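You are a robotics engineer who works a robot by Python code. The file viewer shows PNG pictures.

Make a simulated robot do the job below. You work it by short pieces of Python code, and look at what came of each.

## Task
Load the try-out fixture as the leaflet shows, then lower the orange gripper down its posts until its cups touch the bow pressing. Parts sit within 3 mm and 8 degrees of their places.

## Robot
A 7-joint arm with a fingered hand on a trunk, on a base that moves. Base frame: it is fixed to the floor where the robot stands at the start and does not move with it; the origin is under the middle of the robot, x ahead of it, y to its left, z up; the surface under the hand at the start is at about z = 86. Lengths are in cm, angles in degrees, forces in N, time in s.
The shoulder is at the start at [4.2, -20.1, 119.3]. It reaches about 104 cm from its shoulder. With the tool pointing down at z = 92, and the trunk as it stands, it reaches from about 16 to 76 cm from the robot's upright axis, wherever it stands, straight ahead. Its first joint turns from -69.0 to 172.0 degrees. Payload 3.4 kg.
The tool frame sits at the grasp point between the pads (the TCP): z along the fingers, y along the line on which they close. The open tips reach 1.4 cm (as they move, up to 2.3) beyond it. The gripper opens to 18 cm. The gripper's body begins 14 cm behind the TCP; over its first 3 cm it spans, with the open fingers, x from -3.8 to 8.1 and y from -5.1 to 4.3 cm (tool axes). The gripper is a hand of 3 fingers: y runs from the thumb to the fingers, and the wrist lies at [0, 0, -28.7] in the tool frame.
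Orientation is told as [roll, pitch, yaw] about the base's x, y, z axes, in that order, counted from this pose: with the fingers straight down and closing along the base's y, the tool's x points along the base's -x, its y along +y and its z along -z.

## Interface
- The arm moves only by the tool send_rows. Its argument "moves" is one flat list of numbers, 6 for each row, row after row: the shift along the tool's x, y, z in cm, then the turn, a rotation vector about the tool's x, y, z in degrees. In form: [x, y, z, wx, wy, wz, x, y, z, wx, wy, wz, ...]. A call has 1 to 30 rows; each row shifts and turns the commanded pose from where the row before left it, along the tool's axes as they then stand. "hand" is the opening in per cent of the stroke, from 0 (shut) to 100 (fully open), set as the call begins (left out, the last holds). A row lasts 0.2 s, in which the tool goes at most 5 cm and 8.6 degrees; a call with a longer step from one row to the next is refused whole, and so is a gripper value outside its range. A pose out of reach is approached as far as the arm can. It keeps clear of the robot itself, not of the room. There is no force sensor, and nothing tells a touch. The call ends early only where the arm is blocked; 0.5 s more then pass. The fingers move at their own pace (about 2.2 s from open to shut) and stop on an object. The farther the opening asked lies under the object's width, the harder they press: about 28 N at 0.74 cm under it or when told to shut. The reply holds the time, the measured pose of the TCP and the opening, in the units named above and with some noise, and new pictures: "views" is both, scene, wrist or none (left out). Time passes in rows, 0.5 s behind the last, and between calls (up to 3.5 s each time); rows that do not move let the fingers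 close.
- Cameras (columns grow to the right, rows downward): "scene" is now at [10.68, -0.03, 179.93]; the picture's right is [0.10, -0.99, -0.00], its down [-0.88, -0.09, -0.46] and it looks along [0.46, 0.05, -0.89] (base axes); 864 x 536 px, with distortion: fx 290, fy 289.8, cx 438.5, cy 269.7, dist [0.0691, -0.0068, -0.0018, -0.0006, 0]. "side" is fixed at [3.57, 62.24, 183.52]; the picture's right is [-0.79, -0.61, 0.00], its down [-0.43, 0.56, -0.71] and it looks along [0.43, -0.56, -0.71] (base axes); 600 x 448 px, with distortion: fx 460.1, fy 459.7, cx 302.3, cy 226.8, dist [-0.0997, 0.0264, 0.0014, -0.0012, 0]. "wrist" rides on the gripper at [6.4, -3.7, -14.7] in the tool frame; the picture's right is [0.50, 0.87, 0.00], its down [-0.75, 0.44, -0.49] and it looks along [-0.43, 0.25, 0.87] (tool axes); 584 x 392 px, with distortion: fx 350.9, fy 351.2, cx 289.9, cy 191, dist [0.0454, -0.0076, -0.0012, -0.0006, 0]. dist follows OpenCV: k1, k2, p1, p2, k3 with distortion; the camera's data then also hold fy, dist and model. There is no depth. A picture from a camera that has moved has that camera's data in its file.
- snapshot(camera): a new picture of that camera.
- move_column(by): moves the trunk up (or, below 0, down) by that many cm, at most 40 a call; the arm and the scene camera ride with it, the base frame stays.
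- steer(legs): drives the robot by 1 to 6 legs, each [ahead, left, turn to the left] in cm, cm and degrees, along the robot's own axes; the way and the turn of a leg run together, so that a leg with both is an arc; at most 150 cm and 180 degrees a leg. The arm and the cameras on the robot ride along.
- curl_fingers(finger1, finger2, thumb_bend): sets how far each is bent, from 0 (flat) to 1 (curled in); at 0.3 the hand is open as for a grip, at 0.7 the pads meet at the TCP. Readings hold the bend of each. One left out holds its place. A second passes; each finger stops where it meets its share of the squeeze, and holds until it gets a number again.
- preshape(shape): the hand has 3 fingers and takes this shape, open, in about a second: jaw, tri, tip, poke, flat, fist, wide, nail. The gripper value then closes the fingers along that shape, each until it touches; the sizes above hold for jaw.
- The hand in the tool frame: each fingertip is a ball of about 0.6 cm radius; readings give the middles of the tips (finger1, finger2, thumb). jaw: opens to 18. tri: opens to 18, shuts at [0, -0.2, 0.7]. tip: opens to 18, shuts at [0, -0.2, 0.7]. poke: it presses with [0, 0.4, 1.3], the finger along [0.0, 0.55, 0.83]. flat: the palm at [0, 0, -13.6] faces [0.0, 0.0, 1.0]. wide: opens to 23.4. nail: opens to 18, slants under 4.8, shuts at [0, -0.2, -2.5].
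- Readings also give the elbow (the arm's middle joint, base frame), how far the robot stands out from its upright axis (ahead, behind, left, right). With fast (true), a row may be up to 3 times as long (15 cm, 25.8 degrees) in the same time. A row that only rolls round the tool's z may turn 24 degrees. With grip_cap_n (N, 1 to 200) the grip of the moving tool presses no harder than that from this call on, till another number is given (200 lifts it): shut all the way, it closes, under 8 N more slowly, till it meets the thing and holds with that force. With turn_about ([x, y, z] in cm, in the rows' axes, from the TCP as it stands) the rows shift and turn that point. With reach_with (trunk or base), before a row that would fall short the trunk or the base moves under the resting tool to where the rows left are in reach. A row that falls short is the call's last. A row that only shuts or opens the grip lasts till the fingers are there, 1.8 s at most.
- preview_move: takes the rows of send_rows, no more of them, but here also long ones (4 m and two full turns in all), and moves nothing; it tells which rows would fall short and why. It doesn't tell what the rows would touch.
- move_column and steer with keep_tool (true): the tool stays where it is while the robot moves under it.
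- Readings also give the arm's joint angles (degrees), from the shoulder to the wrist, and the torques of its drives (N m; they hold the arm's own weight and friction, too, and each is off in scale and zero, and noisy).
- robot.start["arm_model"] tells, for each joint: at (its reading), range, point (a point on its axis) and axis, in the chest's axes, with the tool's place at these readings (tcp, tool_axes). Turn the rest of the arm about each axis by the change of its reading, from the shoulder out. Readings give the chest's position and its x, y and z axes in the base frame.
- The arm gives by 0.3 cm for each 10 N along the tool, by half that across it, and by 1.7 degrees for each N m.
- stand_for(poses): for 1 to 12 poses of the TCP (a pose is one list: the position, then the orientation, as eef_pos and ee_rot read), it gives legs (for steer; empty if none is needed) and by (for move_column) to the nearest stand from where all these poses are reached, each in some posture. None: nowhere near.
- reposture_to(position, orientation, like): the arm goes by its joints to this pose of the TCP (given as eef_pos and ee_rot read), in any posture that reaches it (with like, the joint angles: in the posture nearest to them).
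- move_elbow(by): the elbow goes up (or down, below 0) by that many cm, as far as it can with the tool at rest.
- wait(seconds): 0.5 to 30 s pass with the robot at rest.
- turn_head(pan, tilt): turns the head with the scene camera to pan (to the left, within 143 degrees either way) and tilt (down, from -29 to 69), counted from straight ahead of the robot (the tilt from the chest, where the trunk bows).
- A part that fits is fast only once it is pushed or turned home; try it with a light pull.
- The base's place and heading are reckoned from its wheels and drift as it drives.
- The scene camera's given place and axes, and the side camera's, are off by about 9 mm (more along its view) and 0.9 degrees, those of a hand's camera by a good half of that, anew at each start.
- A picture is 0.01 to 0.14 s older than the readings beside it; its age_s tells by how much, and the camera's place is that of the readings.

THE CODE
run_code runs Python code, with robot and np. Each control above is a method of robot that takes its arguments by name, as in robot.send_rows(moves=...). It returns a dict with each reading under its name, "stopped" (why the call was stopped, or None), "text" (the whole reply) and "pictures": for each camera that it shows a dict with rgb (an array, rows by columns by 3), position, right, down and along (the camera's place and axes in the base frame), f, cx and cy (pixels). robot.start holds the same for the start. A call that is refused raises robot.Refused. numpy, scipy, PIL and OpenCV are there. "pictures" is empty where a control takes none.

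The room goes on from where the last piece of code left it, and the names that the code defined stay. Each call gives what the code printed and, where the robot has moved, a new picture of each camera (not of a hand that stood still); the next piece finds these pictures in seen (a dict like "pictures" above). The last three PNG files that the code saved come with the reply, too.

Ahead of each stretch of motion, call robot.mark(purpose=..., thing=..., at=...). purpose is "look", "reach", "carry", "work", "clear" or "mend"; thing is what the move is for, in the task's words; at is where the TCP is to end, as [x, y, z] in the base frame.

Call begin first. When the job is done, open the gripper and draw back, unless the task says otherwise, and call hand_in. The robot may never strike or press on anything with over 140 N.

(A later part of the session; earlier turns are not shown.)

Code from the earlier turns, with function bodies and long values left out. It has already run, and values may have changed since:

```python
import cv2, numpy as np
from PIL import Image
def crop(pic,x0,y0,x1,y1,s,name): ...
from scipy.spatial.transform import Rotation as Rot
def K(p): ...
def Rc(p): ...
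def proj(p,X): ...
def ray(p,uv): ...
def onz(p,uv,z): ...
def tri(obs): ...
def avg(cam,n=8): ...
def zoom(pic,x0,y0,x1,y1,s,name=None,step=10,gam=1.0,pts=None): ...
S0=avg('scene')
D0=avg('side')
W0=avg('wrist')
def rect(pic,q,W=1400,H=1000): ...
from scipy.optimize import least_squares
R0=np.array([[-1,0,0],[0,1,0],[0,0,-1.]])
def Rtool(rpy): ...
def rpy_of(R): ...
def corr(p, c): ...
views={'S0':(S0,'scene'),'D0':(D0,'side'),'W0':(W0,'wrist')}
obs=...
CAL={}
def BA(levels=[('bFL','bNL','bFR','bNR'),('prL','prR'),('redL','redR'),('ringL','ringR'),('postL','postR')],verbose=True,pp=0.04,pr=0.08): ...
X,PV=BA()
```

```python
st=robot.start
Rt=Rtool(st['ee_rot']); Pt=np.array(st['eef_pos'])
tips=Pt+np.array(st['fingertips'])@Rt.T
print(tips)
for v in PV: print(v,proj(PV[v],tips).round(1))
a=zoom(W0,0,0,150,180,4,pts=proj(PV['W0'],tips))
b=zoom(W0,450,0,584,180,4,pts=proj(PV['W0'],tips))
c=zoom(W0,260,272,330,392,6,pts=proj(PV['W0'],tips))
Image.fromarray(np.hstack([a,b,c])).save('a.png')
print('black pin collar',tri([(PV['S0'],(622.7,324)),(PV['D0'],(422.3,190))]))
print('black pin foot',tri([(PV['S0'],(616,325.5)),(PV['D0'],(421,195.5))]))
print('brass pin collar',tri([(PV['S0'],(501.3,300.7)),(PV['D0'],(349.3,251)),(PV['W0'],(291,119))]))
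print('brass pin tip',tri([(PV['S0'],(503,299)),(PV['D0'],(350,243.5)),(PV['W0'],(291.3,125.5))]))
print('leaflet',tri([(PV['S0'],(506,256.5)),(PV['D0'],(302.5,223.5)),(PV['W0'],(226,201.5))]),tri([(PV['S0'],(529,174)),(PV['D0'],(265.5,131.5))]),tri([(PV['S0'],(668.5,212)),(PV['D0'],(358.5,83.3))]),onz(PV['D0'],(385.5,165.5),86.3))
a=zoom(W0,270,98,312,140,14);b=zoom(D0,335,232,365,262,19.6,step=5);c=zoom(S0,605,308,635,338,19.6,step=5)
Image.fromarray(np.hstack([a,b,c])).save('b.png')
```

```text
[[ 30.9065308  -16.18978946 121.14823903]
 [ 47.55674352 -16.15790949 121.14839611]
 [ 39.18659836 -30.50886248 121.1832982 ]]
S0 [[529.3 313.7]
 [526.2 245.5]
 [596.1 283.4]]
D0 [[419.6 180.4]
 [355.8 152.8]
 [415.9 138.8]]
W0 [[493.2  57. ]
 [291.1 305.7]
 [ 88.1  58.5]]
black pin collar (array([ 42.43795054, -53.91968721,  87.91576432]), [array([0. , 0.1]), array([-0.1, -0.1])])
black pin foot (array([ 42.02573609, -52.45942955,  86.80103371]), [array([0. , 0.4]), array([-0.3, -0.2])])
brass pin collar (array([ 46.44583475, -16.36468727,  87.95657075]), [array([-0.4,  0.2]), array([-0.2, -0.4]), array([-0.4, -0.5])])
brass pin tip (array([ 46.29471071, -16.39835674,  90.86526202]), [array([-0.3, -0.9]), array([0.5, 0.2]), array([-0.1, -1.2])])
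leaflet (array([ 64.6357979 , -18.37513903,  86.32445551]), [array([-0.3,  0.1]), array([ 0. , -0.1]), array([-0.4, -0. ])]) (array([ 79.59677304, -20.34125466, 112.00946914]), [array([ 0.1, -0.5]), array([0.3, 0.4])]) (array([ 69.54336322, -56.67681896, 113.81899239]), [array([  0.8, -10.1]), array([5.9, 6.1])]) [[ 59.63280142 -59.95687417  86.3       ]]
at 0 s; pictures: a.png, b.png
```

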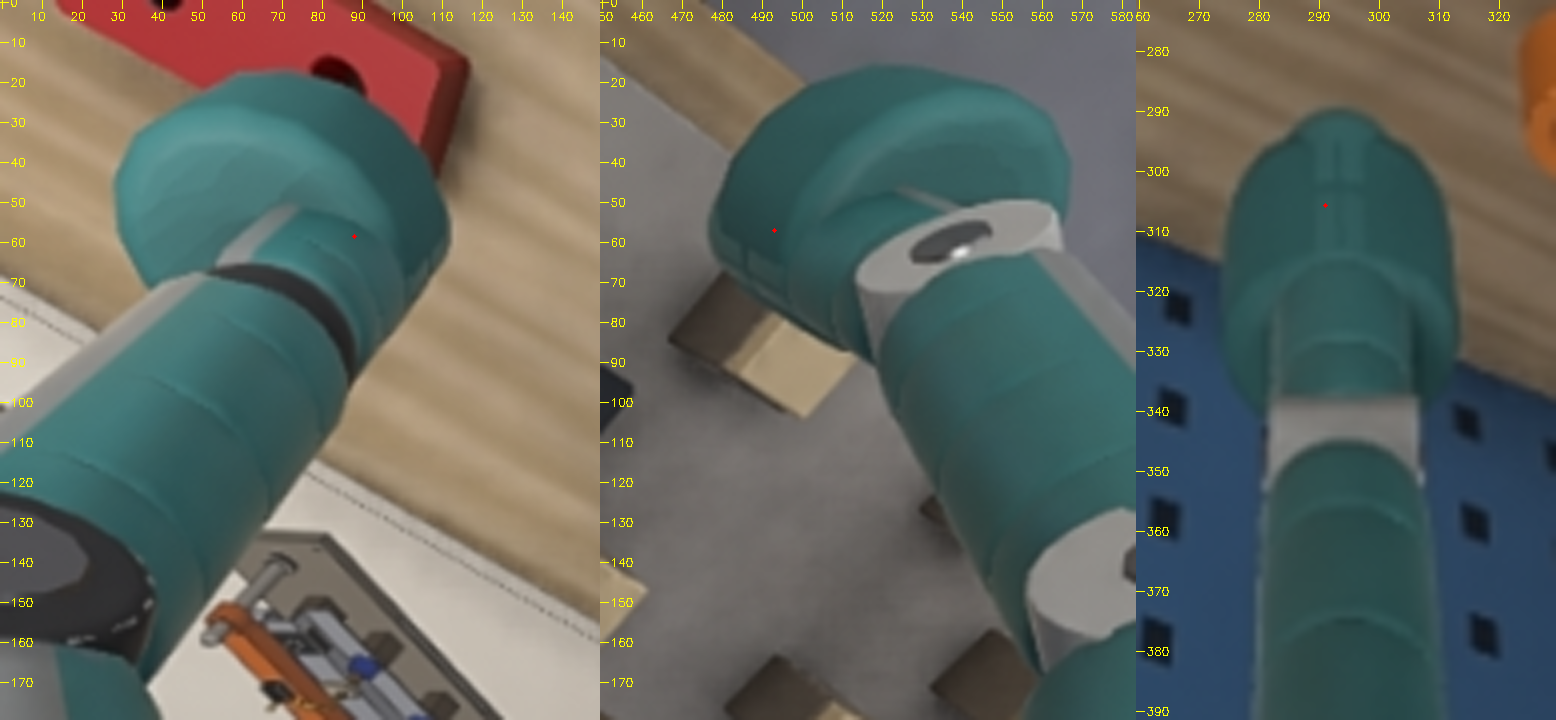

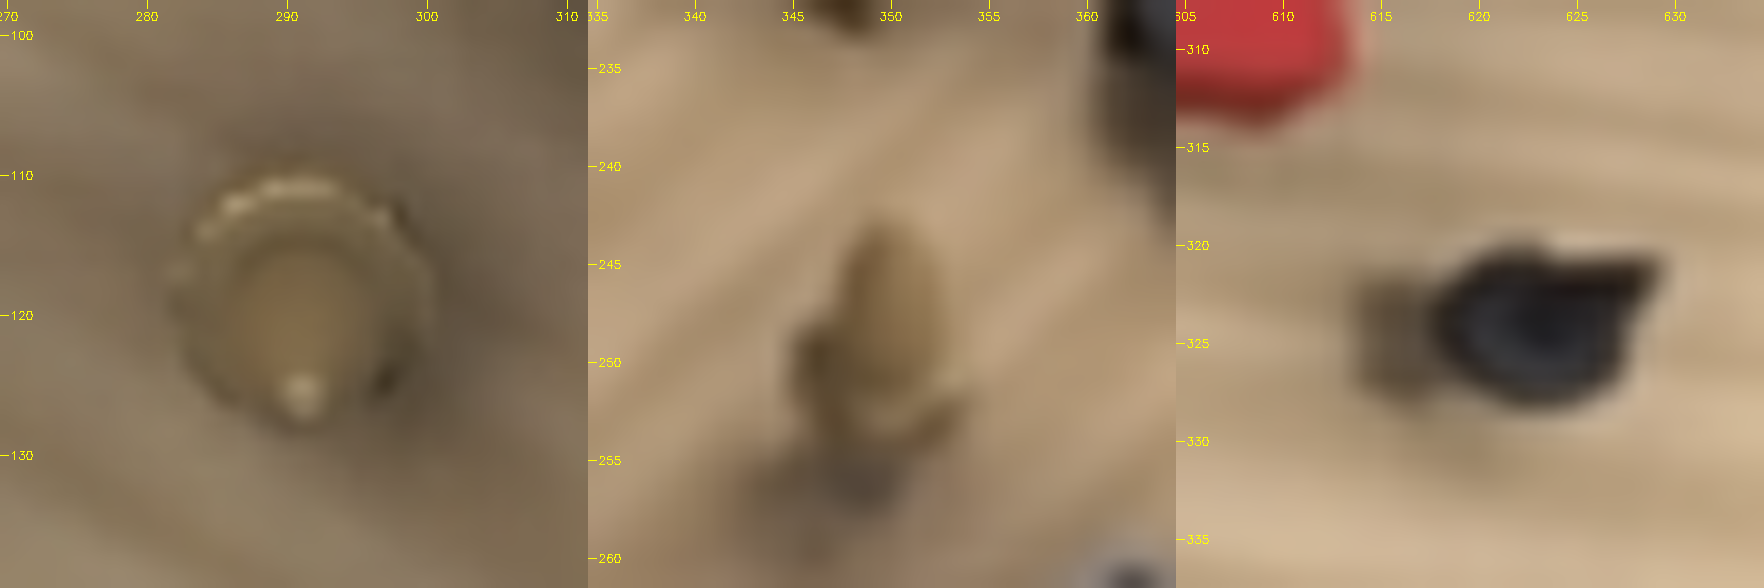

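```python
from scipy.spatial.transform import Slerp
CMD={'p':np.array(st['eef_pos'],float),'R':Rtool(st['ee_rot'])}
LAST={'r':st}
def rows_for(poses,p0=None,R0_=None):
    p=CMD['p'] if p0 is None else p0; R=CMD['R'] if R0_ is None else R0_
    out=[]
    for q,Q in poses:
        out+=list(R.T@(q-p))+list(np.degrees(Rot.from_matrix(R.T@Q).as_rotvec()))
        p,R=q,Q
    return [float(round(x,4)) for x in out]
def asR(o):
    o=np.array(o,float)
    if o.ndim==0: return Rtool([0,0,float(o)])
    return Rtool(o) if o.shape==(3,) else o
def path(wps,v=4.0,w=7.5,acc=1.5,rad=4.0,vend=None):
    # wps: [(pos,orient)], corners rounded; trapezoid speed in cm per row
    pts=[CMD['p']]+[np.array(a,float) for a,b in wps]
    Rs=[CMD['R']]+[asR(b) for a,b in wps]
    n=len(pts)
    sl=Slerp(np.arange(n),Rot.from_matrix(Rs))
    L=[np.linalg.norm(pts[i+1]-pts[i]) for i in range(n-1)]
    def lin(u):
        i=min(int(u),n-2); return pts[i]+(u-i)*(pts[i+1]-pts[i])
    us=np.linspace(0,n-1,400*(n-1)+1); Pp=np.array([lin(u) for u in us])
    for i in range(1,n-1):
        a=min(0.5,rad/max(L[i-1],1e-6)); b=min(0.5,rad/max(L[i],1e-6))
        m=(us>i-a)&(us<i+b); t=((us[m]-(i-a))/(a+b))[:,None]
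        Pp[m]=(1-t)**2*lin(i-a)+2*t*(1-t)*pts[i]+t**2*lin(i+b)
    RR=sl(us)
    dang=np.degrees((RR[:-1].inv()*RR[1:]).magnitude())
    ds=np.maximum(np.linalg.norm(np.diff(Pp,axis=0),axis=1),dang*v/w)+1e-9
    s=np.r_[0,np.cumsum(ds)]; S=s[-1]
    sm=(s[1:]+s[:-1])/2
    ad=acc if vend is None else vend
    vel=np.minimum(v,np.minimum(np.sqrt(2*acc*sm),np.sqrt(2*ad*(S-sm))))
    T=np.r_[0,np.cumsum(ds/vel)]
    N=max(1,int(np.ceil(T[-1])))
    uu=np.interp(np.arange(1,N+1)*T[-1]/N,T,us)
    return [(np.array([np.interp(u,us,Pp[:,k]) for k in range(3)]),sl(min(u,n-1)).as_matrix()) for u in uu]
def show(r):
    LAST['r']=r
    print('t',r['time'],'pos',r['eef_pos'],'rot',r['ee_rot'],'w',r['width'],'stopped',r['stopped'])
    print('  cmd',CMD['p'].round(2),rpy_of(CMD['R']).round(1),'tips',r['fingertips'],'bend',r['bend'])
    print('  q',r['joint angles'],'tau',r['joint torques'],'elbow',r['elbow'],'chest',r['chest position'])
def send(poses,**kw):
    assert len(poses)<=30,len(poses)
    r=robot.send_rows(moves=rows_for(poses),**kw)
    CMD['p'],CMD['R']=poses[-1]
    show(r)
    if r['stopped'] or 'short' in r['text']: print(r['text'])
    return r
def go(wps,v=4.0,w=7.5,acc=1.5,rad=4.0,vend=None,**kw):
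    return send(path(wps,v,w,acc,rad,vend),**kw)
def prev(wps):
    r=robot.preview_move(moves=rows_for([(np.array(a,float),asR(b)) for a,b in wps]))
    print(r['text']); return r
r=prev([((42,-46,116),-30),((42.4,-53.9,97),-30),((42.4,-53.9,89),-30),((42.4,-53.9,100),-30),((42,-10,110),-30),((33.9,-3.2,96),-30),((33.9,-3.2,106),-30),((46.4,-16.4,89),-30),((44,0,106),-30),((34,21.8,96),-30),((34,21.8,108),-30),((31,-36,108),-30),((31,-36,88),-34),((31,-36,110),-30),((34,9.3,110),-30),((34,9.3,94),-30),((34,9.3,110),-30),((59.2,24.1,106),-10),((59.2,24.1,96),-10),((59.2,24.1,115),-10),((34,9.3,115),-30)])
print(r.keys())
```

```text
Traceback (most recent call last):
  File "code6", line 58, in <module>
    r=prev([((42,-46,116),-30),((42.4,-53.9,97),-30),((42.4,-53.9,89),-30),((42.4,-53.9,100),-30),((42,-10,110),-30),((33.9,-3.2,96),-30),((33.9,-3.2,106),-30),((46.4,-16.4,89),-30),((44,0,106),-30),((34,21.8,96),-30),((34,21.8,108),-30),((31,-36,108),-30),((31,-36,88),-34),((31,-36,110),-30),((34,9.3,110),-30),((34,9.3,94),-30),((34,9.3,110),-30),((59.2,24.1,106),-10),((59.2,24.1,96),-10),((59.2,24.1,115),-10),((34,9.3,115),-30)])
  File "code6", line 56, in prev
    r=robot.preview_move(moves=rows_for([(np.array(a,float),asR(b)) for a,b in wps]))
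Refused: row 17 goes too far
at 0 s; pictures: scene, wrist, side
```

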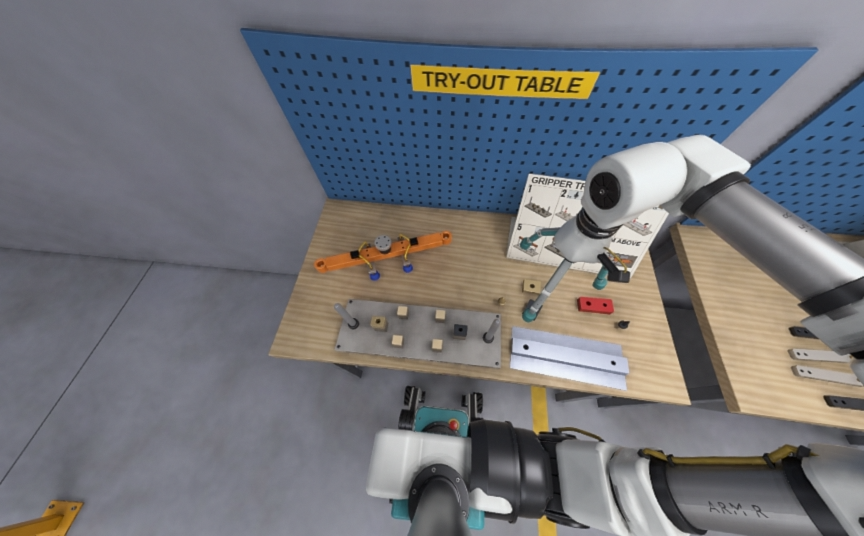

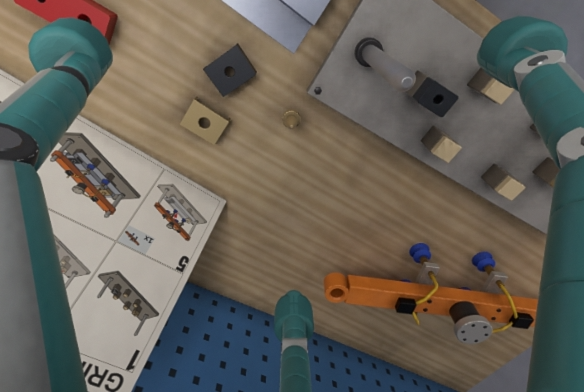

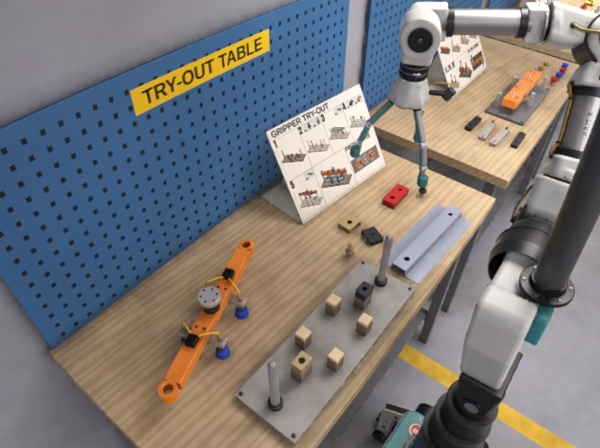

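```python
r=prev([((42,-46,116),-30),((42.4,-53.9,97),-30),((42.4,-53.9,89),-30),((42.4,-53.9,100),-30),((42,-10,110),-30),((33.9,-3.2,96),-30),((33.9,-3.2,106),-30),((46.4,-16.4,89),-30),((44,0,106),-30),((34,21.8,96),-30),((34,21.8,108),-30)])
r=prev([((31,-36,108),-30),((31,-36,88),-34),((31,-36,110),-30),((34,9.3,110),-30),((34,9.3,94),-30),((34,9.3,110),-30),((59.2,24.1,106),-10),((59.2,24.1,96),-10),((59.2,24.1,115),-10),((34,9.3,115),-30)])
print(r.keys())
```

```text
would fall short: row 6, 7, 8, 9, 10, 11 (row 6: joint 2, 7 at its end (1 is at the shoulder); short by 15.5 cm and 0.0 degrees; another posture of the arm reaches the last pose; with reach_with the robot looks for a place from which the rows are in reach)
fingertips at the last pose, as now bent (base frame): [[29.0, 30.2, 107.3], [43.4, 21.9, 107.3], [29.1, 13.5, 107.3]]
would fall short: row 4, 5, 6, 7, 8, 9, 10 (row 4: joint 2, 7 at its end (1 is at the shoulder); short by 19.4 cm and 0.0 degrees; another posture of the arm reaches the last pose; with reach_with the robot looks for a place from which the rows are in reach)
fingertips at the last pose, as now bent (base frame): [[29.0, 17.7, 114.3], [43.4, 9.4, 114.3], [29.1, 1.1, 114.3]]
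dict_keys(['stopped', 'text', 'would fall short', 'fingertips at the last pose, as now bent (base frame)', 'pictures'])
at 0 s; pictures: scene, wrist, side
```

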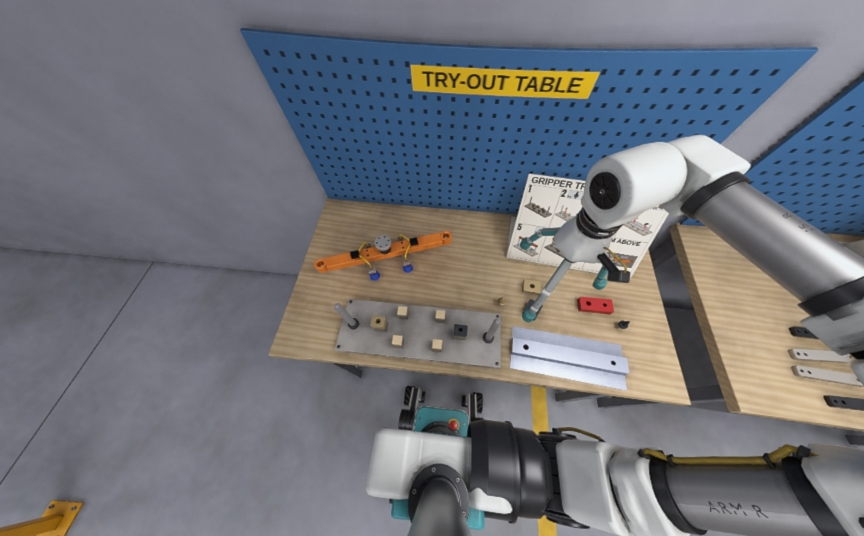

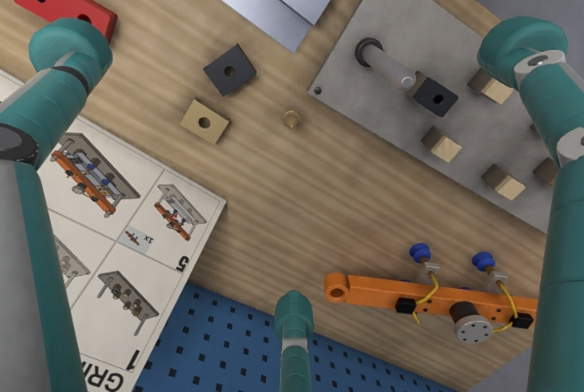

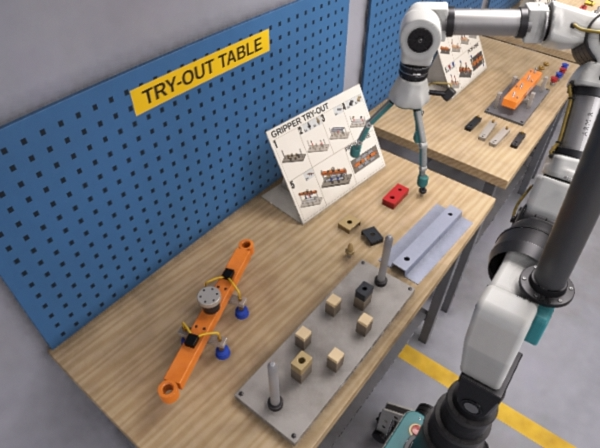

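```python
for Y in (0,30,60,90):
    print('YAW',Y)
    r=prev([((42,-46,116),Y),((42.4,-53.9,97),Y),((42.4,-53.9,89),Y),((42.4,-53.9,100),Y),((42,-10,110),Y),((33.9,-3.2,96),Y),((33.9,-3.2,106),Y),((46.4,-16.4,89),Y),((44,0,106),Y),((34,21.8,96),Y),((34,21.8,108),Y)])
    r=prev([((31,-36,108),Y),((31,-36,88),Y-4),((31,-36,110),Y),((34,9.3,110),Y),((34,9.3,94),Y),((34,9.3,110),Y),((59.2,24.1,106),Y+20),((59.2,24.1,96),Y+20),((59.2,24.1,115),Y+20),((34,9.3,115),Y)])
```

```text
YAW 0
would fall short: row 6, 9, 10, 11 (row 6: joint 2, 7 at its end (1 is at the shoulder); short by 2.0 cm and 0.0 degrees; another posture of the arm reaches the last pose; with reach_with the robot looks for a place from which the rows are in reach)
fingertips at the last pose, as now bent (base frame): [[25.5, 26.6, 107.3], [42.1, 26.7, 107.3], [33.8, 12.3, 107.3]]
would fall short: row 4, 5, 6, 7, 8, 9, 10 (row 4: joint 2, 7 at its end (1 is at the shoulder); short by 12.2 cm and 0.0 degrees; another posture of the arm reaches the last pose; with reach_with the robot looks for a place from which the rows are in reach)
fingertips at the last pose, as now bent (base frame): [[25.5, 14.2, 114.3], [42.1, 14.2, 114.3], [33.9, -0.2, 114.3]]
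YAW 30
would fall short: row 9, 10, 11 (row 9: joint 1, 2 at its end (1 is at the shoulder); short by 5.4 cm and 0.0 degrees; another posture of the arm reaches the last pose; with reach_with the robot looks for a place from which the rows are in reach)
fingertips at the last pose, as now bent (base frame): [[24.3, 21.9, 107.3], [38.6, 30.2, 107.3], [38.7, 13.6, 107.3]]
would fall short: row 4, 5, 6, 7, 8, 9, 10 (row 4: joint 2 at its end (1 is at the shoulder); short by 12.2 cm and 0.0 degrees; another posture of the arm reaches the last pose; with reach_with the robot looks for a place from which the rows are in reach)
fingertips at the last pose, as now bent (base frame): [[24.2, 9.4, 114.3], [38.6, 17.7, 114.3], [38.7, 1.1, 114.3]]
YAW 60
would fall short: row 9, 10, 11 (row 9: joint 1, 2 at its end (1 is at the shoulder); short by 5.4 cm and 0.0 degrees; another posture of the arm reaches the last pose; with reach_with the robot looks for a place from which the rows are in reach)
fingertips at the last pose, as now bent (base frame): [[25.5, 17.1, 107.3], [33.8, 31.4, 107.3], [42.2, 17.1, 107.3]]
would fall short: row 4, 5, 6, 7, 8, 9, 10 (row 4: joint 2 at its end (1 is at the shoulder); short by 12.2 cm and 0.0 degrees; another posture of the arm reaches the last pose; with reach_with the robot looks for a place from which the rows are in reach)
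fingertips at the last pose, as now bent (base frame): [[25.5, 4.6, 114.3], [33.8, 19.0, 114.3], [42.2, 4.6, 114.3]]
YAW 90
would fall short: row 9, 10, 11 (row 9: joint 1, 2 at its end (1 is at the shoulder); short by 5.5 cm and 0.0 degrees; another posture of the arm reaches the last pose; with reach_with the robot looks for a place from which the rows are in reach)
fingertips at the last pose, as now bent (base frame): [[29.0, 13.6, 107.3], [29.0, 30.2, 107.3], [43.4, 21.9, 107.3]]
would fall short: row 4, 5, 6, 7, 8, 9, 10 (row 4: joint 2 at its end (1 is at the shoulder); short by 12.1 cm and 0.0 degrees; another posture of the arm reaches the last pose; with reach_with the robot looks for a place from which the rows are in reach)
fingertips at the last pose, as now bent (base frame): [[29.1, 1.1, 114.3], [29.0, 17.7, 114.3], [43.4, 9.4, 114.3]]
at 0 s; pictures: scene, wrist, side
```

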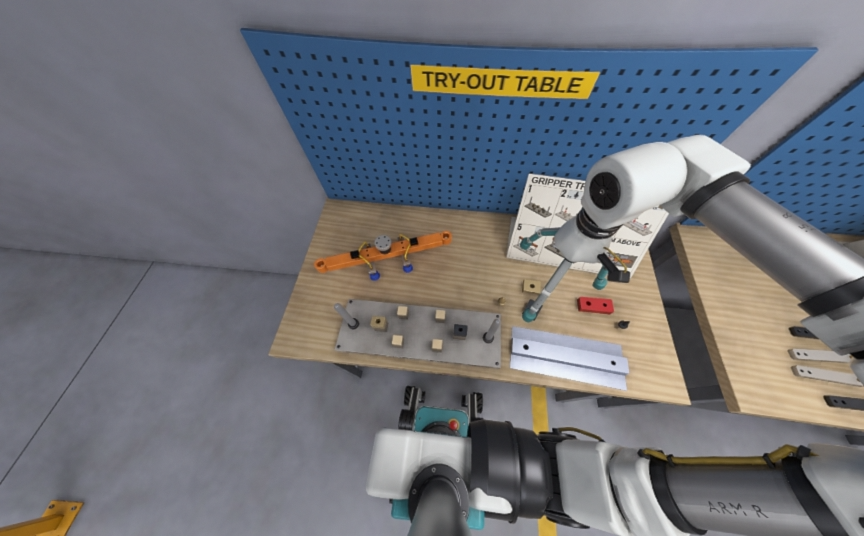

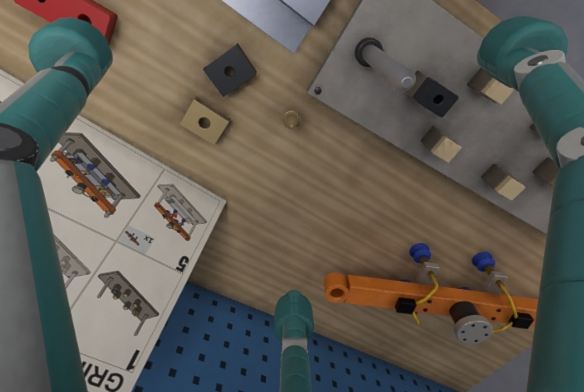

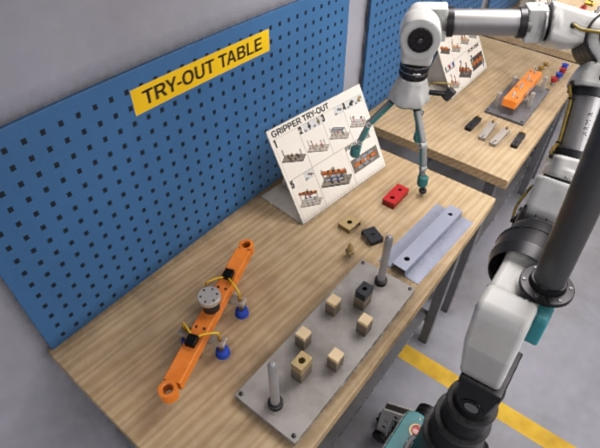

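```python
AM=st['arm_model']
q_at=np.array(AM['at']);AX=np.array(AM['axis']);AX/=np.linalg.norm(AX,axis=1)[:,None];PT=np.array(AM['point']);RNG=np.array(AM['range'])
T0=np.array(AM['tool_axes']).T
def FK(q,chest=None,full=False):
    cp,cR=chest if chest else (np.array(st['chest position']),np.array(st['chest axes']).T)
    R=np.eye(3);t=np.zeros(3);pts=[];axs=[]
    for i in range(7):
        pts.append(cp+cR@(R@PT[i]+t));axs.append(cR@R@AX[i])
        Ri=Rot.from_rotvec(AX[i]*np.radians(q[i]-q_at[i])).as_matrix()
        t=t+R@(PT[i]-Ri@PT[i]);R=R@Ri
    p=cp+cR@(R@np.array(AM['tcp'])+t);Q=cR@R@T0
    return (p,Q,np.array(pts),np.array(axs)) if full else (p,Q)
print(FK(q_at)[0],rpy_of(FK(q_at)[1]))
def IK(p,Q,q0,chest=None,it=100,cen=0.0):
    q=np.array(q0,float)
    for k in range(it):
        a,A,pts,axs=FK(q,chest,True)
        e=np.r_[p-a,30*Rot.from_matrix(Q@A.T).as_rotvec()]
        J=np.r_[np.cross(axs,a-pts).T,30*axs.T]
        Jp=J.T@np.linalg.inv(J@J.T+0.5*np.eye(6))
        dq=Jp@e
        if cen and k<it-8:
            m=(q-RNG.mean(1))/(np.ptp(RNG,axis=1)/2)
            dq+=(np.eye(7)-np.linalg.pinv(J)@J)@(-cen*m**7)
        dq=np.degrees(dq); dq*=min(1,15/np.abs(dq).max())
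        q=np.clip(q+dq,RNG[:,0],RNG[:,1])
        if not cen and np.linalg.norm(e)<0.01: break
    return q,np.linalg.norm(e)
keys={'pinK':(42.4,-53.9,89),'seatK':(33.9,-3.2,96),'pinB':(46.4,-16.4,89),'seatB':(34,21.8,96),'seatBup':(34,21.8,106),'press':(31,-36,88),'mid':(34,9.3,94),'midup':(34,9.3,116),'grip':(59.2,24.1,97),'clipB':(53.3,-26.8,87.5)}
print(robot.stand_for(poses=[[list(map(float,v)),[0,0,30]] for v in keys.values()])['text'] if False else '')
try: print(robot.stand_for(poses=[list(map(float,v))+[0,0,30] for v in keys.values()])['text'])
except Exception as e: print(e)
rng=np.random.default_rng(0)
for k,v in keys.items():
    sols=[]
    for i in range(14):
        q,e=IK(np.array(v),asR(30),rng.uniform(RNG[:,0],RNG[:,1]),it=70,cen=0.3)
        if e<0.1 and not any(np.abs(q-s).max()<25 for s in sols): sols.append(q)
    print(k)
    for s in sols: print('   ',s.round(0),'margin',np.minimum(s-RNG[:,0],RNG[:,1]-s).min().round(0),'elbow',FK(s,None,True)[2][3].round(0))
```

```text
[ 38.895398 -20.522012 121.987668] [-0.14980219 -0.14054076 -0.09780044]

legs: [[0.0, 7.5, 0.0], [0.0, 0.0, 15.0]]
by: 0.0
pinK
    [-17.  89.  20.  92. -91.  89.  62.] margin 26.0 elbow [  7. -59. 118.]
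    [108.  -7. 104. 115.  83.  73. -45.] margin 16.0 elbow [ 42. -18. 128.]
    [104.  -6. 103.  93. -99. -78. 156.] margin 16.0 elbow [ 42. -19. 125.]
    [ 46.  93. -46. 115.  90. -85. -97.] margin 29.0 elbow [  6. -59. 121.]
    [ -7. 111. -14.  93. -68.  65.  58.] margin 36.0 elbow [ 10. -56. 132.]
seatK
    [ 120.   32. -108.  124.  -74.   75.  147.] margin 20.0 elbow [ 35. -38. 133.]
pinB
    [-51. 140.  41. 110. -71.  59. 113.] margin 7.0 elbow [ 31. -43. 135.]
    [ 97.  52. -96. 110. -90.  86. 118.] margin 29.0 elbow [ 31. -48. 120.]
    [ 101.   53. -100.  132.   90.  -84.  -42.] margin 12.0 elbow [ 30. -49. 122.]
seatB
    [112.  -4. -93. 113. 105. -79.  -4.] margin 19.0 elbow [ 40. -14. 131.]
    [ 123.   -8. -110.   93.  -60.   68.  149.] margin 15.0 elbow [ 37. -12. 137.]
seatBup
    [ 134.   -6. -108.   90.  -48.   73.  142.] margin 17.0 elbow [ 34. -13. 143.]
press
    [  1. 121. -21. 130. -78.  53.  91.] margin 14.0 elbow [  8. -54. 138.]
    [ 70.  96. -72. 130. -92.  84.  94.] margin 14.0 elbow [  4. -59. 120.]
    [ 129.  -22.  130.  130. -102.  -52.  148.] margin 1.0 elbow [ 35.  -8. 138.]
mid
    [111.  14. -96. 132. 101. -78.  -4.] margin 12.0 elbow [ 41. -26. 130.]
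    [ 123.    9. -113.  111.  -67.   65.  151.] margin 21.0 elbow [ 38. -23. 137.]
midup
    [ 141.   14. -104.  100.  -45.   84.  138.] margin 29.0 elbow [ 31. -26. 146.]
    [130.  15. -79. 117. 130. -91. -15.] margin 24.0 elbow [ 35. -27. 142.]
grip
    [104. -15. -93.  60. 101. -90. -46.] margin 8.0 elbow [ 40.  -7. 125.]
    [103. -17. -97.  34. -78.  91. 111.] margin 6.0 elbow [ 40.  -6. 124.]
clipB
    [ 96.  58. -98.  95. -89.  84.  97.] margin 31.0 elbow [ 27. -51. 120.]
    [134. -22. 146. 117.  64.  45.  -5.] margin 1.0 elbow [ 34.  -7. 141.]
    [-50. 136.  30.  96. -64.  58.  91.] margin 11.0 elbow [ 29. -46. 134.]
    [-49. 134.  37. 118. 104. -58. -64.] margin 13.0 elbow [ 28. -47. 134.]
at 0 s; pictures: scene, wrist, side
```

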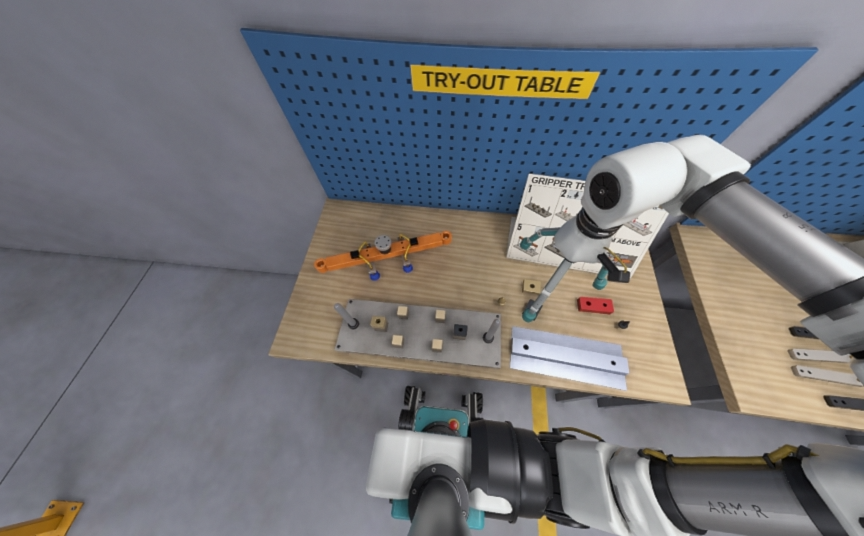

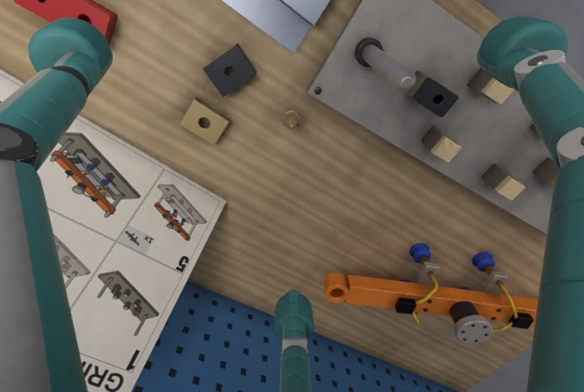

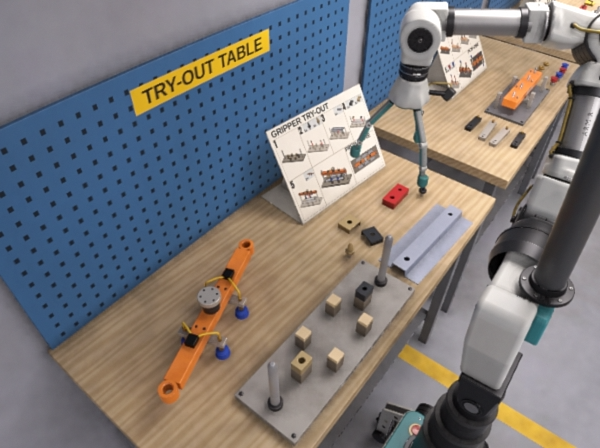

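```python
print('wheels',onz(PV['S0'],[(408,388),(422,392),(466,394),(480,395),(402,428)],12).round(0))
print('leg foot',onz(PV['S0'],[(361,371),(360,377)],0).round(0), onz(PV['D0'],[(422,342),(444,311)],0).round(0))
print('table corners',onz(PV['S0'],[(269,355),(327,198),(690,403)],86.2).round(0))
keys['gripup']=(52,20,112); keys['pinKup']=(42.4,-53.9,102); keys['pressup']=(31,-30,110)
cR=np.array(st['chest axes']).T
for dx,dy,dz in [(0,0,0),(0,0,10),(0,12,0),(0,12,10),(0,20,0),(0,20,10),(-5,20,10),(0,20,18)]:
    ch=(np.array(st['chest position'])+[dx,dy,dz],cR)
    print(dx,dy,dz)
    for k,v in keys.items():
        q,e=IK(np.array(v),asR(90),[100,40,-95,105,-80,80,70],ch,it=50,cen=0.3)
        if k in('pinK','seatK','seatB','press','midup','grip','gripup','pinKup'): print('   ',k,q.round(0),'m',np.minimum(q-RNG[:,0],RNG[:,1]-q).min().round(0),'e',e.round(1),FK(q,ch,True)[2][3].round(0))
```

```text
wheels [[ 23.  19.  12.]
 [ 21.  12.  12.]
 [ 23. -12.  12.]
 [ 23. -19.  12.]
 [  4.  19.  12.]]
leg foot [[30. 49.  0.]
 [27. 49.  0.]] [[ 27. -62.   0.]
 [ 27. -84.   0.]]
table corners [[ 23.  55.  86.]
 [ 85.  54.  86.]
 [ 22. -68.  86.]]
0 0 0
    pinK [ 88.  90. -86.  92. -90.  88.   2.] m 27.0 e 0.0 [  7. -59. 119.]
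    seatK [ 112.   33. -100.  124.  -78.   82.   89.] m 20.0 e 0.0 [ 37. -39. 129.]
    seatB [111.  -6. -98.  91. -73.  80.  95.] m 17.0 e 0.0 [ 40. -13. 130.]
    press [ 83.  95. -84. 130. -92.  85.  34.] m 14.0 e 0.0 [  4. -59. 120.]
    midup [134.  14. -96.  99. -51.  89.  83.] m 26.0 e 0.0 [ 34. -26. 143.]
    grip [103. -17. -98.  34. -76.  91.  51.] m 6.0 e 0.0 [ 40.  -6. 124.]
    gripup [ 123.   -7. -103.   55.  -57.   93.   60.] m 16.0 e 0.0 [ 38. -13. 137.]
    pinKup [108.  88. -87.  90. -90. 107.   2.] m 8.0 e 0.0 [  9. -58. 120.]
0 0 10
    pinK [ 76.  88. -88.  90. -91.  73.   2.] m 42.0 e 0.0 [  9. -58. 128.]
    seatK [  98.   32. -102.  124.  -93.   80.   91.] m 20.0 e 0.0 [ 38. -38. 131.]
    seatB [  97.   -7. -100.   91.  -87.   80.   97.] m 16.0 e 0.0 [ 42. -12. 131.]
    press [  71.   92.  -89.  126. -103.   72.   36.] m 18.0 e 0.0 [  6. -59. 128.]
    midup [124.  14. -97. 107. -62.  83.  89.] m 32.0 e 0.0 [ 37. -26. 148.]
    grip [ 93. -17. -95.  35. -87.  86.  52.] m 6.0 e 0.0 [ 40.  -6. 128.]
    gripup [ 113.   -5. -101.   63.  -68.   88.   65.] m 18.0 e 0.0 [ 40. -14. 141.]
    pinKup [ 91.  90. -85.  92. -90.  92.   2.] m 23.0 e 0.0 [  7. -59. 129.]
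0 12 0
    pinK [ 88.  90. -86.  72. -89.  88. -17.] m 27.0 e 0.0 [  7. -47. 119.]
    seatK [ 111.   56. -100.  131.  -80.   87.   74.] m 13.0 e 0.0 [ 27. -38. 126.]
    seatB [112.  12. -99. 110. -75.  79.  95.] m 34.0 e 0.0 [ 41. -13. 131.]
    press [ 77. 106. -81. 116. -89.  82.  11.] m 28.0 e 0.0 [ -3. -46. 122.]
    midup [135.  33. -97. 111. -53.  92.  77.] m 23.0 e 0.0 [ 30. -26. 141.]
    grip [ 106.    3. -101.   60.  -74.   87.   55.] m 26.0 e 0.0 [ 42.  -7. 127.]
    gripup [ 125.   11. -104.   74.  -59.   91.   60.] m 24.0 e 0.0 [ 37. -13. 138.]
    pinKup [110.  87. -88.  70. -96. 107. -18.] m 8.0 e 0.0 [  9. -46. 121.]
0 12 10
    pinK [ 75.  87. -89.  70. -85.  73. -18.] m 42.0 e 0.0 [  9. -46. 128.]
    seatK [ 95.  56. -99. 131. -95.  83.  75.] m 13.0 e 0.0 [ 28. -38. 129.]
    seatB [  99.   11. -102.  109.  -89.   78.   98.] m 34.0 e 0.0 [ 42. -12. 132.]
    press [ 70. 101. -90. 113. -95.  67.  13.] m 31.0 e 0.0 [  0. -47. 131.]
    midup [124.  33. -98. 119. -64.  86.  83.] m 25.0 e 0.0 [ 34. -26. 146.]
    grip [ 96.   3. -99.  61. -84.  83.  57.] m 26.0 e 0.0 [ 43.  -7. 130.]
    gripup [ 115.   13. -102.   80.  -69.   86.   65.] m 29.0 e 0.0 [ 40. -14. 142.]
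    pinKup [ 92.  90. -85.  72. -91.  92. -17.] m 23.0 e 0.0 [  7. -47. 129.]
0 20 0
    pinK [ 90.  85. -89.  54. -89.  88. -32.] m 27.0 e 0.0 [ 10. -38. 119.]
    seatK [110.  71. -98. 131. -82.  92.  60.] m 13.0 e 0.0 [ 19. -36. 123.]
    seatB [ 112.   24. -100.  119.  -77.   80.   92.] m 25.0 e 0.0 [ 39. -13. 130.]
    press [ 76. 108. -81. 105. -87.  80.  -3.] m 35.0 e 0.0 [ -4. -38. 122.]
    midup [136.  45. -99. 116. -54.  97.  71.] m 18.0 e 0.0 [ 26. -25. 139.]
    grip [ 107.   15. -102.   70.  -75.   86.   54.] m 29.0 e 0.0 [ 41.  -7. 127.]
    gripup [ 126.   22. -105.   82.  -61.   92.   57.] m 23.0 e 0.0 [ 36. -12. 138.]
    pinKup [116.  83. -95.  51. -99. 105. -33.] m 10.0 e 0.0 [ 12. -38. 122.]
0 20 10
    pinK [ 75.  83. -89.  51. -80.  75. -33.] m 40.0 e 0.0 [ 12. -38. 127.]
    seatK [ 91.  71. -95. 131. -96.  85.  60.] m 13.0 e 0.0 [ 19. -36. 128.]
    seatB [  99.   24. -102.  119.  -91.   79.   95.] m 25.0 e 0.0 [ 41. -13. 131.]
    press [ 70. 104. -91. 102. -89.  65.  -2.] m 42.0 e 0.0 [ -1. -38. 132.]
    midup [125.  47. -99. 124. -65.  90.  76.] m 20.0 e 0.0 [ 29. -26. 144.]
    grip [  96.   15. -100.   71.  -85.   82.   56.] m 33.0 e 0.0 [ 42.  -7. 130.]
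    gripup [ 115.   24. -103.   88.  -71.   87.   62.] m 28.0 e 0.0 [ 38. -13. 142.]
    pinKup [ 95.  85. -89.  54. -91.  92. -32.] m 23.0 e 0.0 [ 10. -38. 129.]
-5 20 10
    pinK [ 77.  74. -89.  39. -81.  77. -36.] m 37.0 e 0.0 [ 12. -36. 125.]
    seatK [ 93.  67. -96. 123. -94.  84.  56.] m 21.0 e 0.0 [ 17. -34. 128.]
    seatB [  98.   25. -101.  112.  -90.   80.   87.] m 32.0 e 0.0 [ 35. -13. 131.]
    press [ 72.  97. -89.  96. -89.  68.  -1.] m 47.0 e 0.0 [ -2. -39. 130.]
    midup [ 124.   45. -101.  116.  -67.   90.   69.] m 25.0 e 0.0 [ 25. -25. 143.]
    grip [ 95.  10. -99.  58. -85.  83.  47.] m 32.0 e 0.0 [ 38.  -4. 129.]
    gripup [ 114.   21. -103.   78.  -71.   88.   54.] m 27.0 e 0.0 [ 34. -11. 141.]
    pinKup [ 98.  77. -93.  43. -90.  91. -34.] m 24.0 e 0.0 [ 11. -37. 130.]
0 20 18
    pinK [ 64.  77. -89.  44. -73.  66. -37.] m 42.0 e 0.0 [ 14. -37. 131.]
    seatK [  78.   70.  -94.  128. -106.   79.   60.] m 16.0 e 0.0 [ 20. -35. 133.]
    seatB [  88.   23. -103.  116. -103.   79.   95.] m 28.0 e 0.0 [ 40. -12. 132.]
    press [ 59.  97. -92.  96. -89.  53.  -1.] m 48.0 e 0.0 [  3. -39. 138.]
    midup [ 114.   47. -100.  128.  -76.   86.   79.] m 16.0 e 0.0 [ 31. -26. 147.]
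    grip [ 88.  14. -98.  68. -92.  79.  55.] m 36.0 e 0.0 [ 42.  -6. 133.]
    gripup [ 106.   25. -101.   91.  -79.   84.   64.] m 31.0 e 0.0 [ 40. -13. 144.]
    pinKup [ 83.  85. -89.  53. -85.  81. -32.] m 34.0 e 0.0 [ 11. -38. 136.]
at 0 s; pictures: none, as the robot has not moved
```

```python
ch=(np.array(st['chest position'])+[0,12,0],cR)
for tgt,Y in [((40,-46,117),-15),((40,-48,114),-10),((40,-50,112),0)]:
  for q0 in (q_at,IK(np.array(st['eef_pos']),asR(0),q_at,ch)[0]):
    q1,e=IK(np.array(tgt),asR(Y),[125,70,-95,70,-75,100,90],ch,it=60,cen=0.3)
    print(tgt,q0.round(0),q1.round(0),e.round(2),FK(q1,ch,True)[2][3].round(0))
    for t in np.linspace(0,1,6):
        p,Q,pts,_=FK(q0+(q1-q0)*t,ch,True); print('    ',p.round(0),rpy_of(Q).round(0),pts[3].round(0))
```

```text
(40, -46, 117) [  1. 146.  21. 106. -33.  84. 116.] [ 150.   81. -112.   75.  -91.  115.   98.] 6.71 [ 10. -46. 126.]
     [ 39.  -9. 122.] [-0. -0. -0.] [  9. -29. 152.]
     [ 36. -29. 128.] [  7. -13. -20.] [ -5. -36. 144.]
     [ 32. -41. 122.] [ 19. -14. -30.] [ -9. -42. 131.]
     [ 35. -45. 114.] [ 24. -10. -28.] [ -4. -46. 122.]
     [ 41. -44. 112.] [ 18.  -8. -20.] [  5. -47. 120.]
     [ 44. -47. 118.] [  1.  -9. -15.] [ 10. -46. 126.]
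(40, -46, 117) [  6. 135.  12. 101. -43.  92. 106.] [ 150.   81. -112.   75.  -91.  115.   98.] 6.71 [ 10. -46. 126.]
     [ 39. -21. 122.] [-0. -0. -0.] [  6. -35. 147.]
     [ 35. -36. 123.] [  7.  -8. -16.] [ -4. -40. 139.]
     [ 33. -43. 117.] [ 16.  -9. -24.] [ -6. -44. 128.]
     [ 36. -45. 111.] [ 20.  -7. -22.] [ -1. -46. 121.]
     [ 42. -44. 111.] [ 15.  -7. -17.] [  6. -47. 120.]
     [ 44. -47. 118.] [  1.  -9. -15.] [ 10. -46. 126.]
(40, -48, 114) [  1. 146.  21. 106. -33.  84. 116.] [ 141.   84. -104.   75.  -94.  115.   90.] 5.46 [ 10. -46. 124.]
     [ 39.  -9. 122.] [-0. -0. -0.] [  9. -29. 152.]
     [ 36. -29. 128.] [  5. -13. -17.] [ -4. -36. 145.]
     [ 32. -42. 123.] [ 14. -15. -27.] [ -9. -42. 133.]
     [ 34. -47. 114.] [ 19. -12. -26.] [ -5. -45. 123.]
     [ 39. -47. 110.] [ 14.  -9. -17.] [  3. -47. 120.]
     [ 44. -49. 114.] [ -0.  -7. -10.] [ 10. -46. 124.]
(40, -48, 114) [  6. 135.  12. 101. -43.  92. 106.] [ 141.   84. -104.   75.  -94.  115.   90.] 5.46 [ 10. -46. 124.]
     [ 39. -21. 122.] [-0. -0. -0.] [  6. -35. 147.]
     [ 35. -36. 123.] [  5.  -8. -14.] [ -3. -40. 139.]
     [ 32. -44. 118.] [ 13. -10. -21.] [ -6. -44. 129.]
     [ 35. -47. 111.] [ 16.  -8. -20.] [ -2. -46. 122.]
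     [ 40. -47. 110.] [ 12.  -7. -14.] [  4. -47. 120.]
     [ 44. -49. 114.] [ -0.  -7. -10.] [ 10. -46. 124.]
(40, -50, 112) [  1. 146.  21. 106. -33.  84. 116.] [134.  85. -99.  74. -96. 115.  77.] 4.18 [  9. -46. 123.]
     [ 39.  -9. 122.] [-0. -0. -0.] [  9. -29. 152.]
     [ 37. -29. 128.] [  3. -13. -14.] [ -3. -36. 145.]
     [ 32. -42. 123.] [ 11. -16. -22.] [ -9. -42. 134.]
     [ 33. -48. 114.] [ 15. -14. -19.] [ -6. -45. 124.]
     [ 38. -49. 109.] [ 11. -10.  -9.] [  2. -47. 120.]
     [ 43. -51. 112.] [-1. -6.  0.] [  9. -46. 123.]
(40, -50, 112) [  6. 135.  12. 101. -43.  92. 106.] [134.  85. -99.  74. -96. 115.  77.] 4.18 [  9. -46. 123.]
     [ 39. -21. 122.] [-0. -0. -0.] [  6. -35. 147.]
     [ 35. -36. 123.] [  4.  -9. -11.] [ -3. -40. 140.]
     [ 32. -45. 118.] [ 10. -11. -17.] [ -6. -44. 130.]
     [ 34. -48. 111.] [ 13. -10. -14.] [ -3. -46. 123.]
     [ 39. -49. 109.] [ 9. -8. -6.] [  4. -47. 120.]
     [ 43. -51. 112.] [-1. -6.  0.] [  9. -46. 123.]
at 0 s; pictures: none, as the robot has not moved
```

```python
robot.mark(purpose='reach',thing='black locating pin',at=[42.4,-53.9,89.5])
r=robot.steer(legs=[[0,12,0]],keep_tool=True); show(r); print(r['robot x, y, heading'])
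r=robot.move_column(by=9,keep_tool=True); show(r); print(r['text'])
CMD['p']=np.array(r['eef_pos']);CMD['R']=Rtool(r['ee_rot'])
_=prev([((40,-46,117),-15)])
```

```text
t 3.3 pos [39.27, -21.01, 121.77] rot [0.2, 0.0, -0.2] w 18.02 stopped None
  cmd [ 39.2  -20.94 121.85] [ 0.1  0.  -0.2] tips [[8.31, 4.72, 0.71], [-8.34, 4.81, 0.71], [-0.02, -9.57, 0.65]] bend [0.3, 0.3, 0.3]
  q [6.4, 135.5, 11.5, 101.5, -42.8, 91.8, 106.3] tau [10.11, 13.74, 5.95, -7.03, 0.74, 0.15, -0.1] elbow [6.48, -34.57, 147.08] chest [2.43, 11.5, 119.31]
[0.23, 11.89, -0.1]
t 5.2 pos [39.22, -20.84, 121.72] rot [0.1, 0.0, -0.2] w 18.02 stopped None
  cmd [ 39.2  -20.94 121.85] [ 0.1  0.  -0.2] tips [[8.31, 4.72, 0.71], [-8.34, 4.81, 0.71], [-0.02, -9.57, 0.65]] bend [0.3, 0.3, 0.3]
  q [-1.9, 132.6, 8.3, 108.8, -48.3, 80.5, 109.6] tau [10.95, 13.04, 6.01, -6.06, 0.57, 0.04, -0.03] elbow [7.11, -36.15, 154.61] chest [0.93, 11.51, 128.24]
time: 5.2
eef_pos: [39.22, -20.84, 121.72]
ee_rot: [0.1, 0.0, -0.2]
width: 18.02
shape: jaw
bend: [0.3, 0.3, 0.3]
fingertips: [[8.31, 4.72, 0.71], [-8.34, 4.81, 0.71], [-0.02, -9.57, 0.65]]
joint angles: [-1.9, 132.6, 8.3, 108.8, -48.3, 80.5, 109.6]
joint torques: [10.95, 13.04, 6.01, -6.06, 0.57, 0.04, -0.03]
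elbow: [7.11, -36.15, 154.61]
trunk travel left (down, up): [-39.0, 15.2]
robot x, y, heading: [0.23, 11.89, -0.1]
stands out: [48.5, 25.6, 25.7, 57.2]
chest position: [0.93, 11.51, 128.24]
chest axes: [[0.9998, -0.0001, -0.0202], [0.0002, 1.0, 0.0051], [0.0202, -0.0051, 0.9998]]
head pan, tilt: [5.9, 62.5]
every row is in reach
fingertips at the last pose, as now bent (base frame): [[33.2, -39.1, 116.5], [49.2, -43.4, 116.5], [37.5, -55.2, 116.5]]
at 5 s; pictures: scene, wrist, side
```

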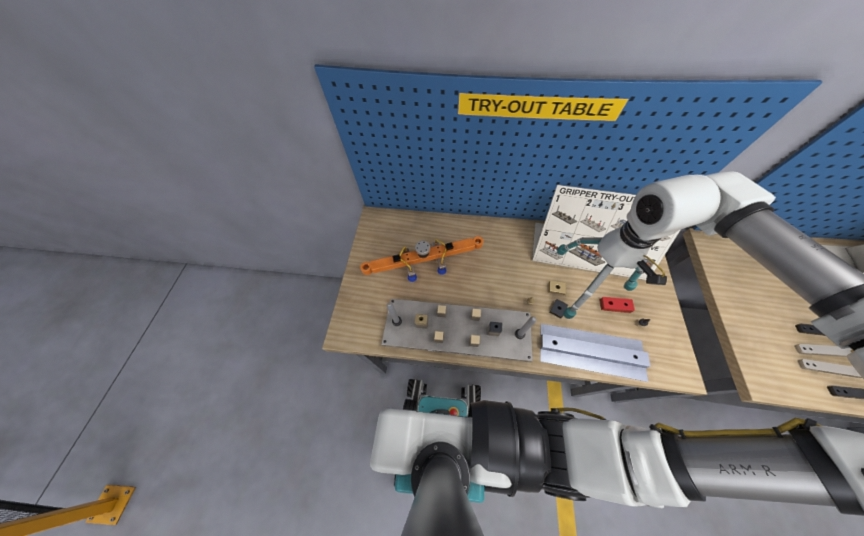

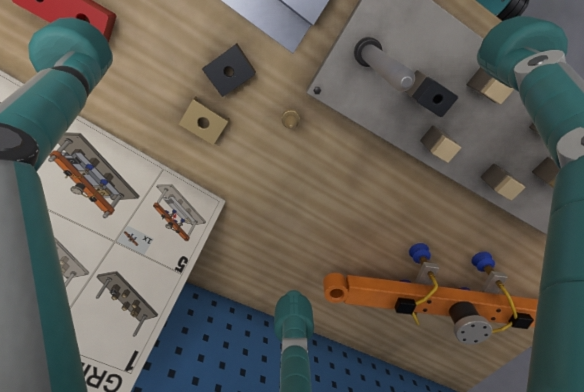

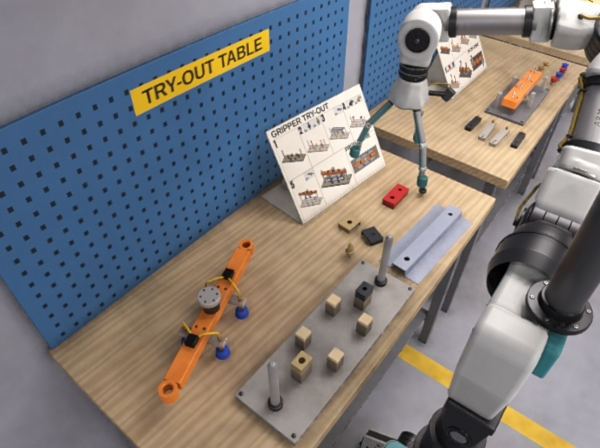

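```python
S1=avg('scene');W1=avg('wrist');D1=avg('side')
r=go([((43.5,-44.5,118),-27)])
W2=avg('wrist');S2=avg('scene',4);D2=avg('side',4)
im=np.rot90(W2['rgb'],2).copy()
zoom(im,70,0,514,240,3,'a.png',step=1000)
```

```text
t 8.1 pos [43.48, -44.5, 118.06] rot [0.2, 0.0, -26.8] w 18.02 stopped None
  cmd [ 43.5 -44.5 118. ] [  0.   0. -27.] tips [[8.31, 4.72, 0.71], [-8.34, 4.81, 0.71], [-0.02, -9.57, 0.65]] bend [0.3, 0.3, 0.3]
  q [-3.8, 123.6, -7.5, 80.8, -54.8, 83.9, 104.9] tau [12.0, 20.52, 7.09, -5.2, 0.66, 0.16, -0.01] elbow [7.54, -40.33, 149.14] chest [0.84, 11.31, 128.42]
at 8 s; pictures: scene, wrist, side, a.png
```

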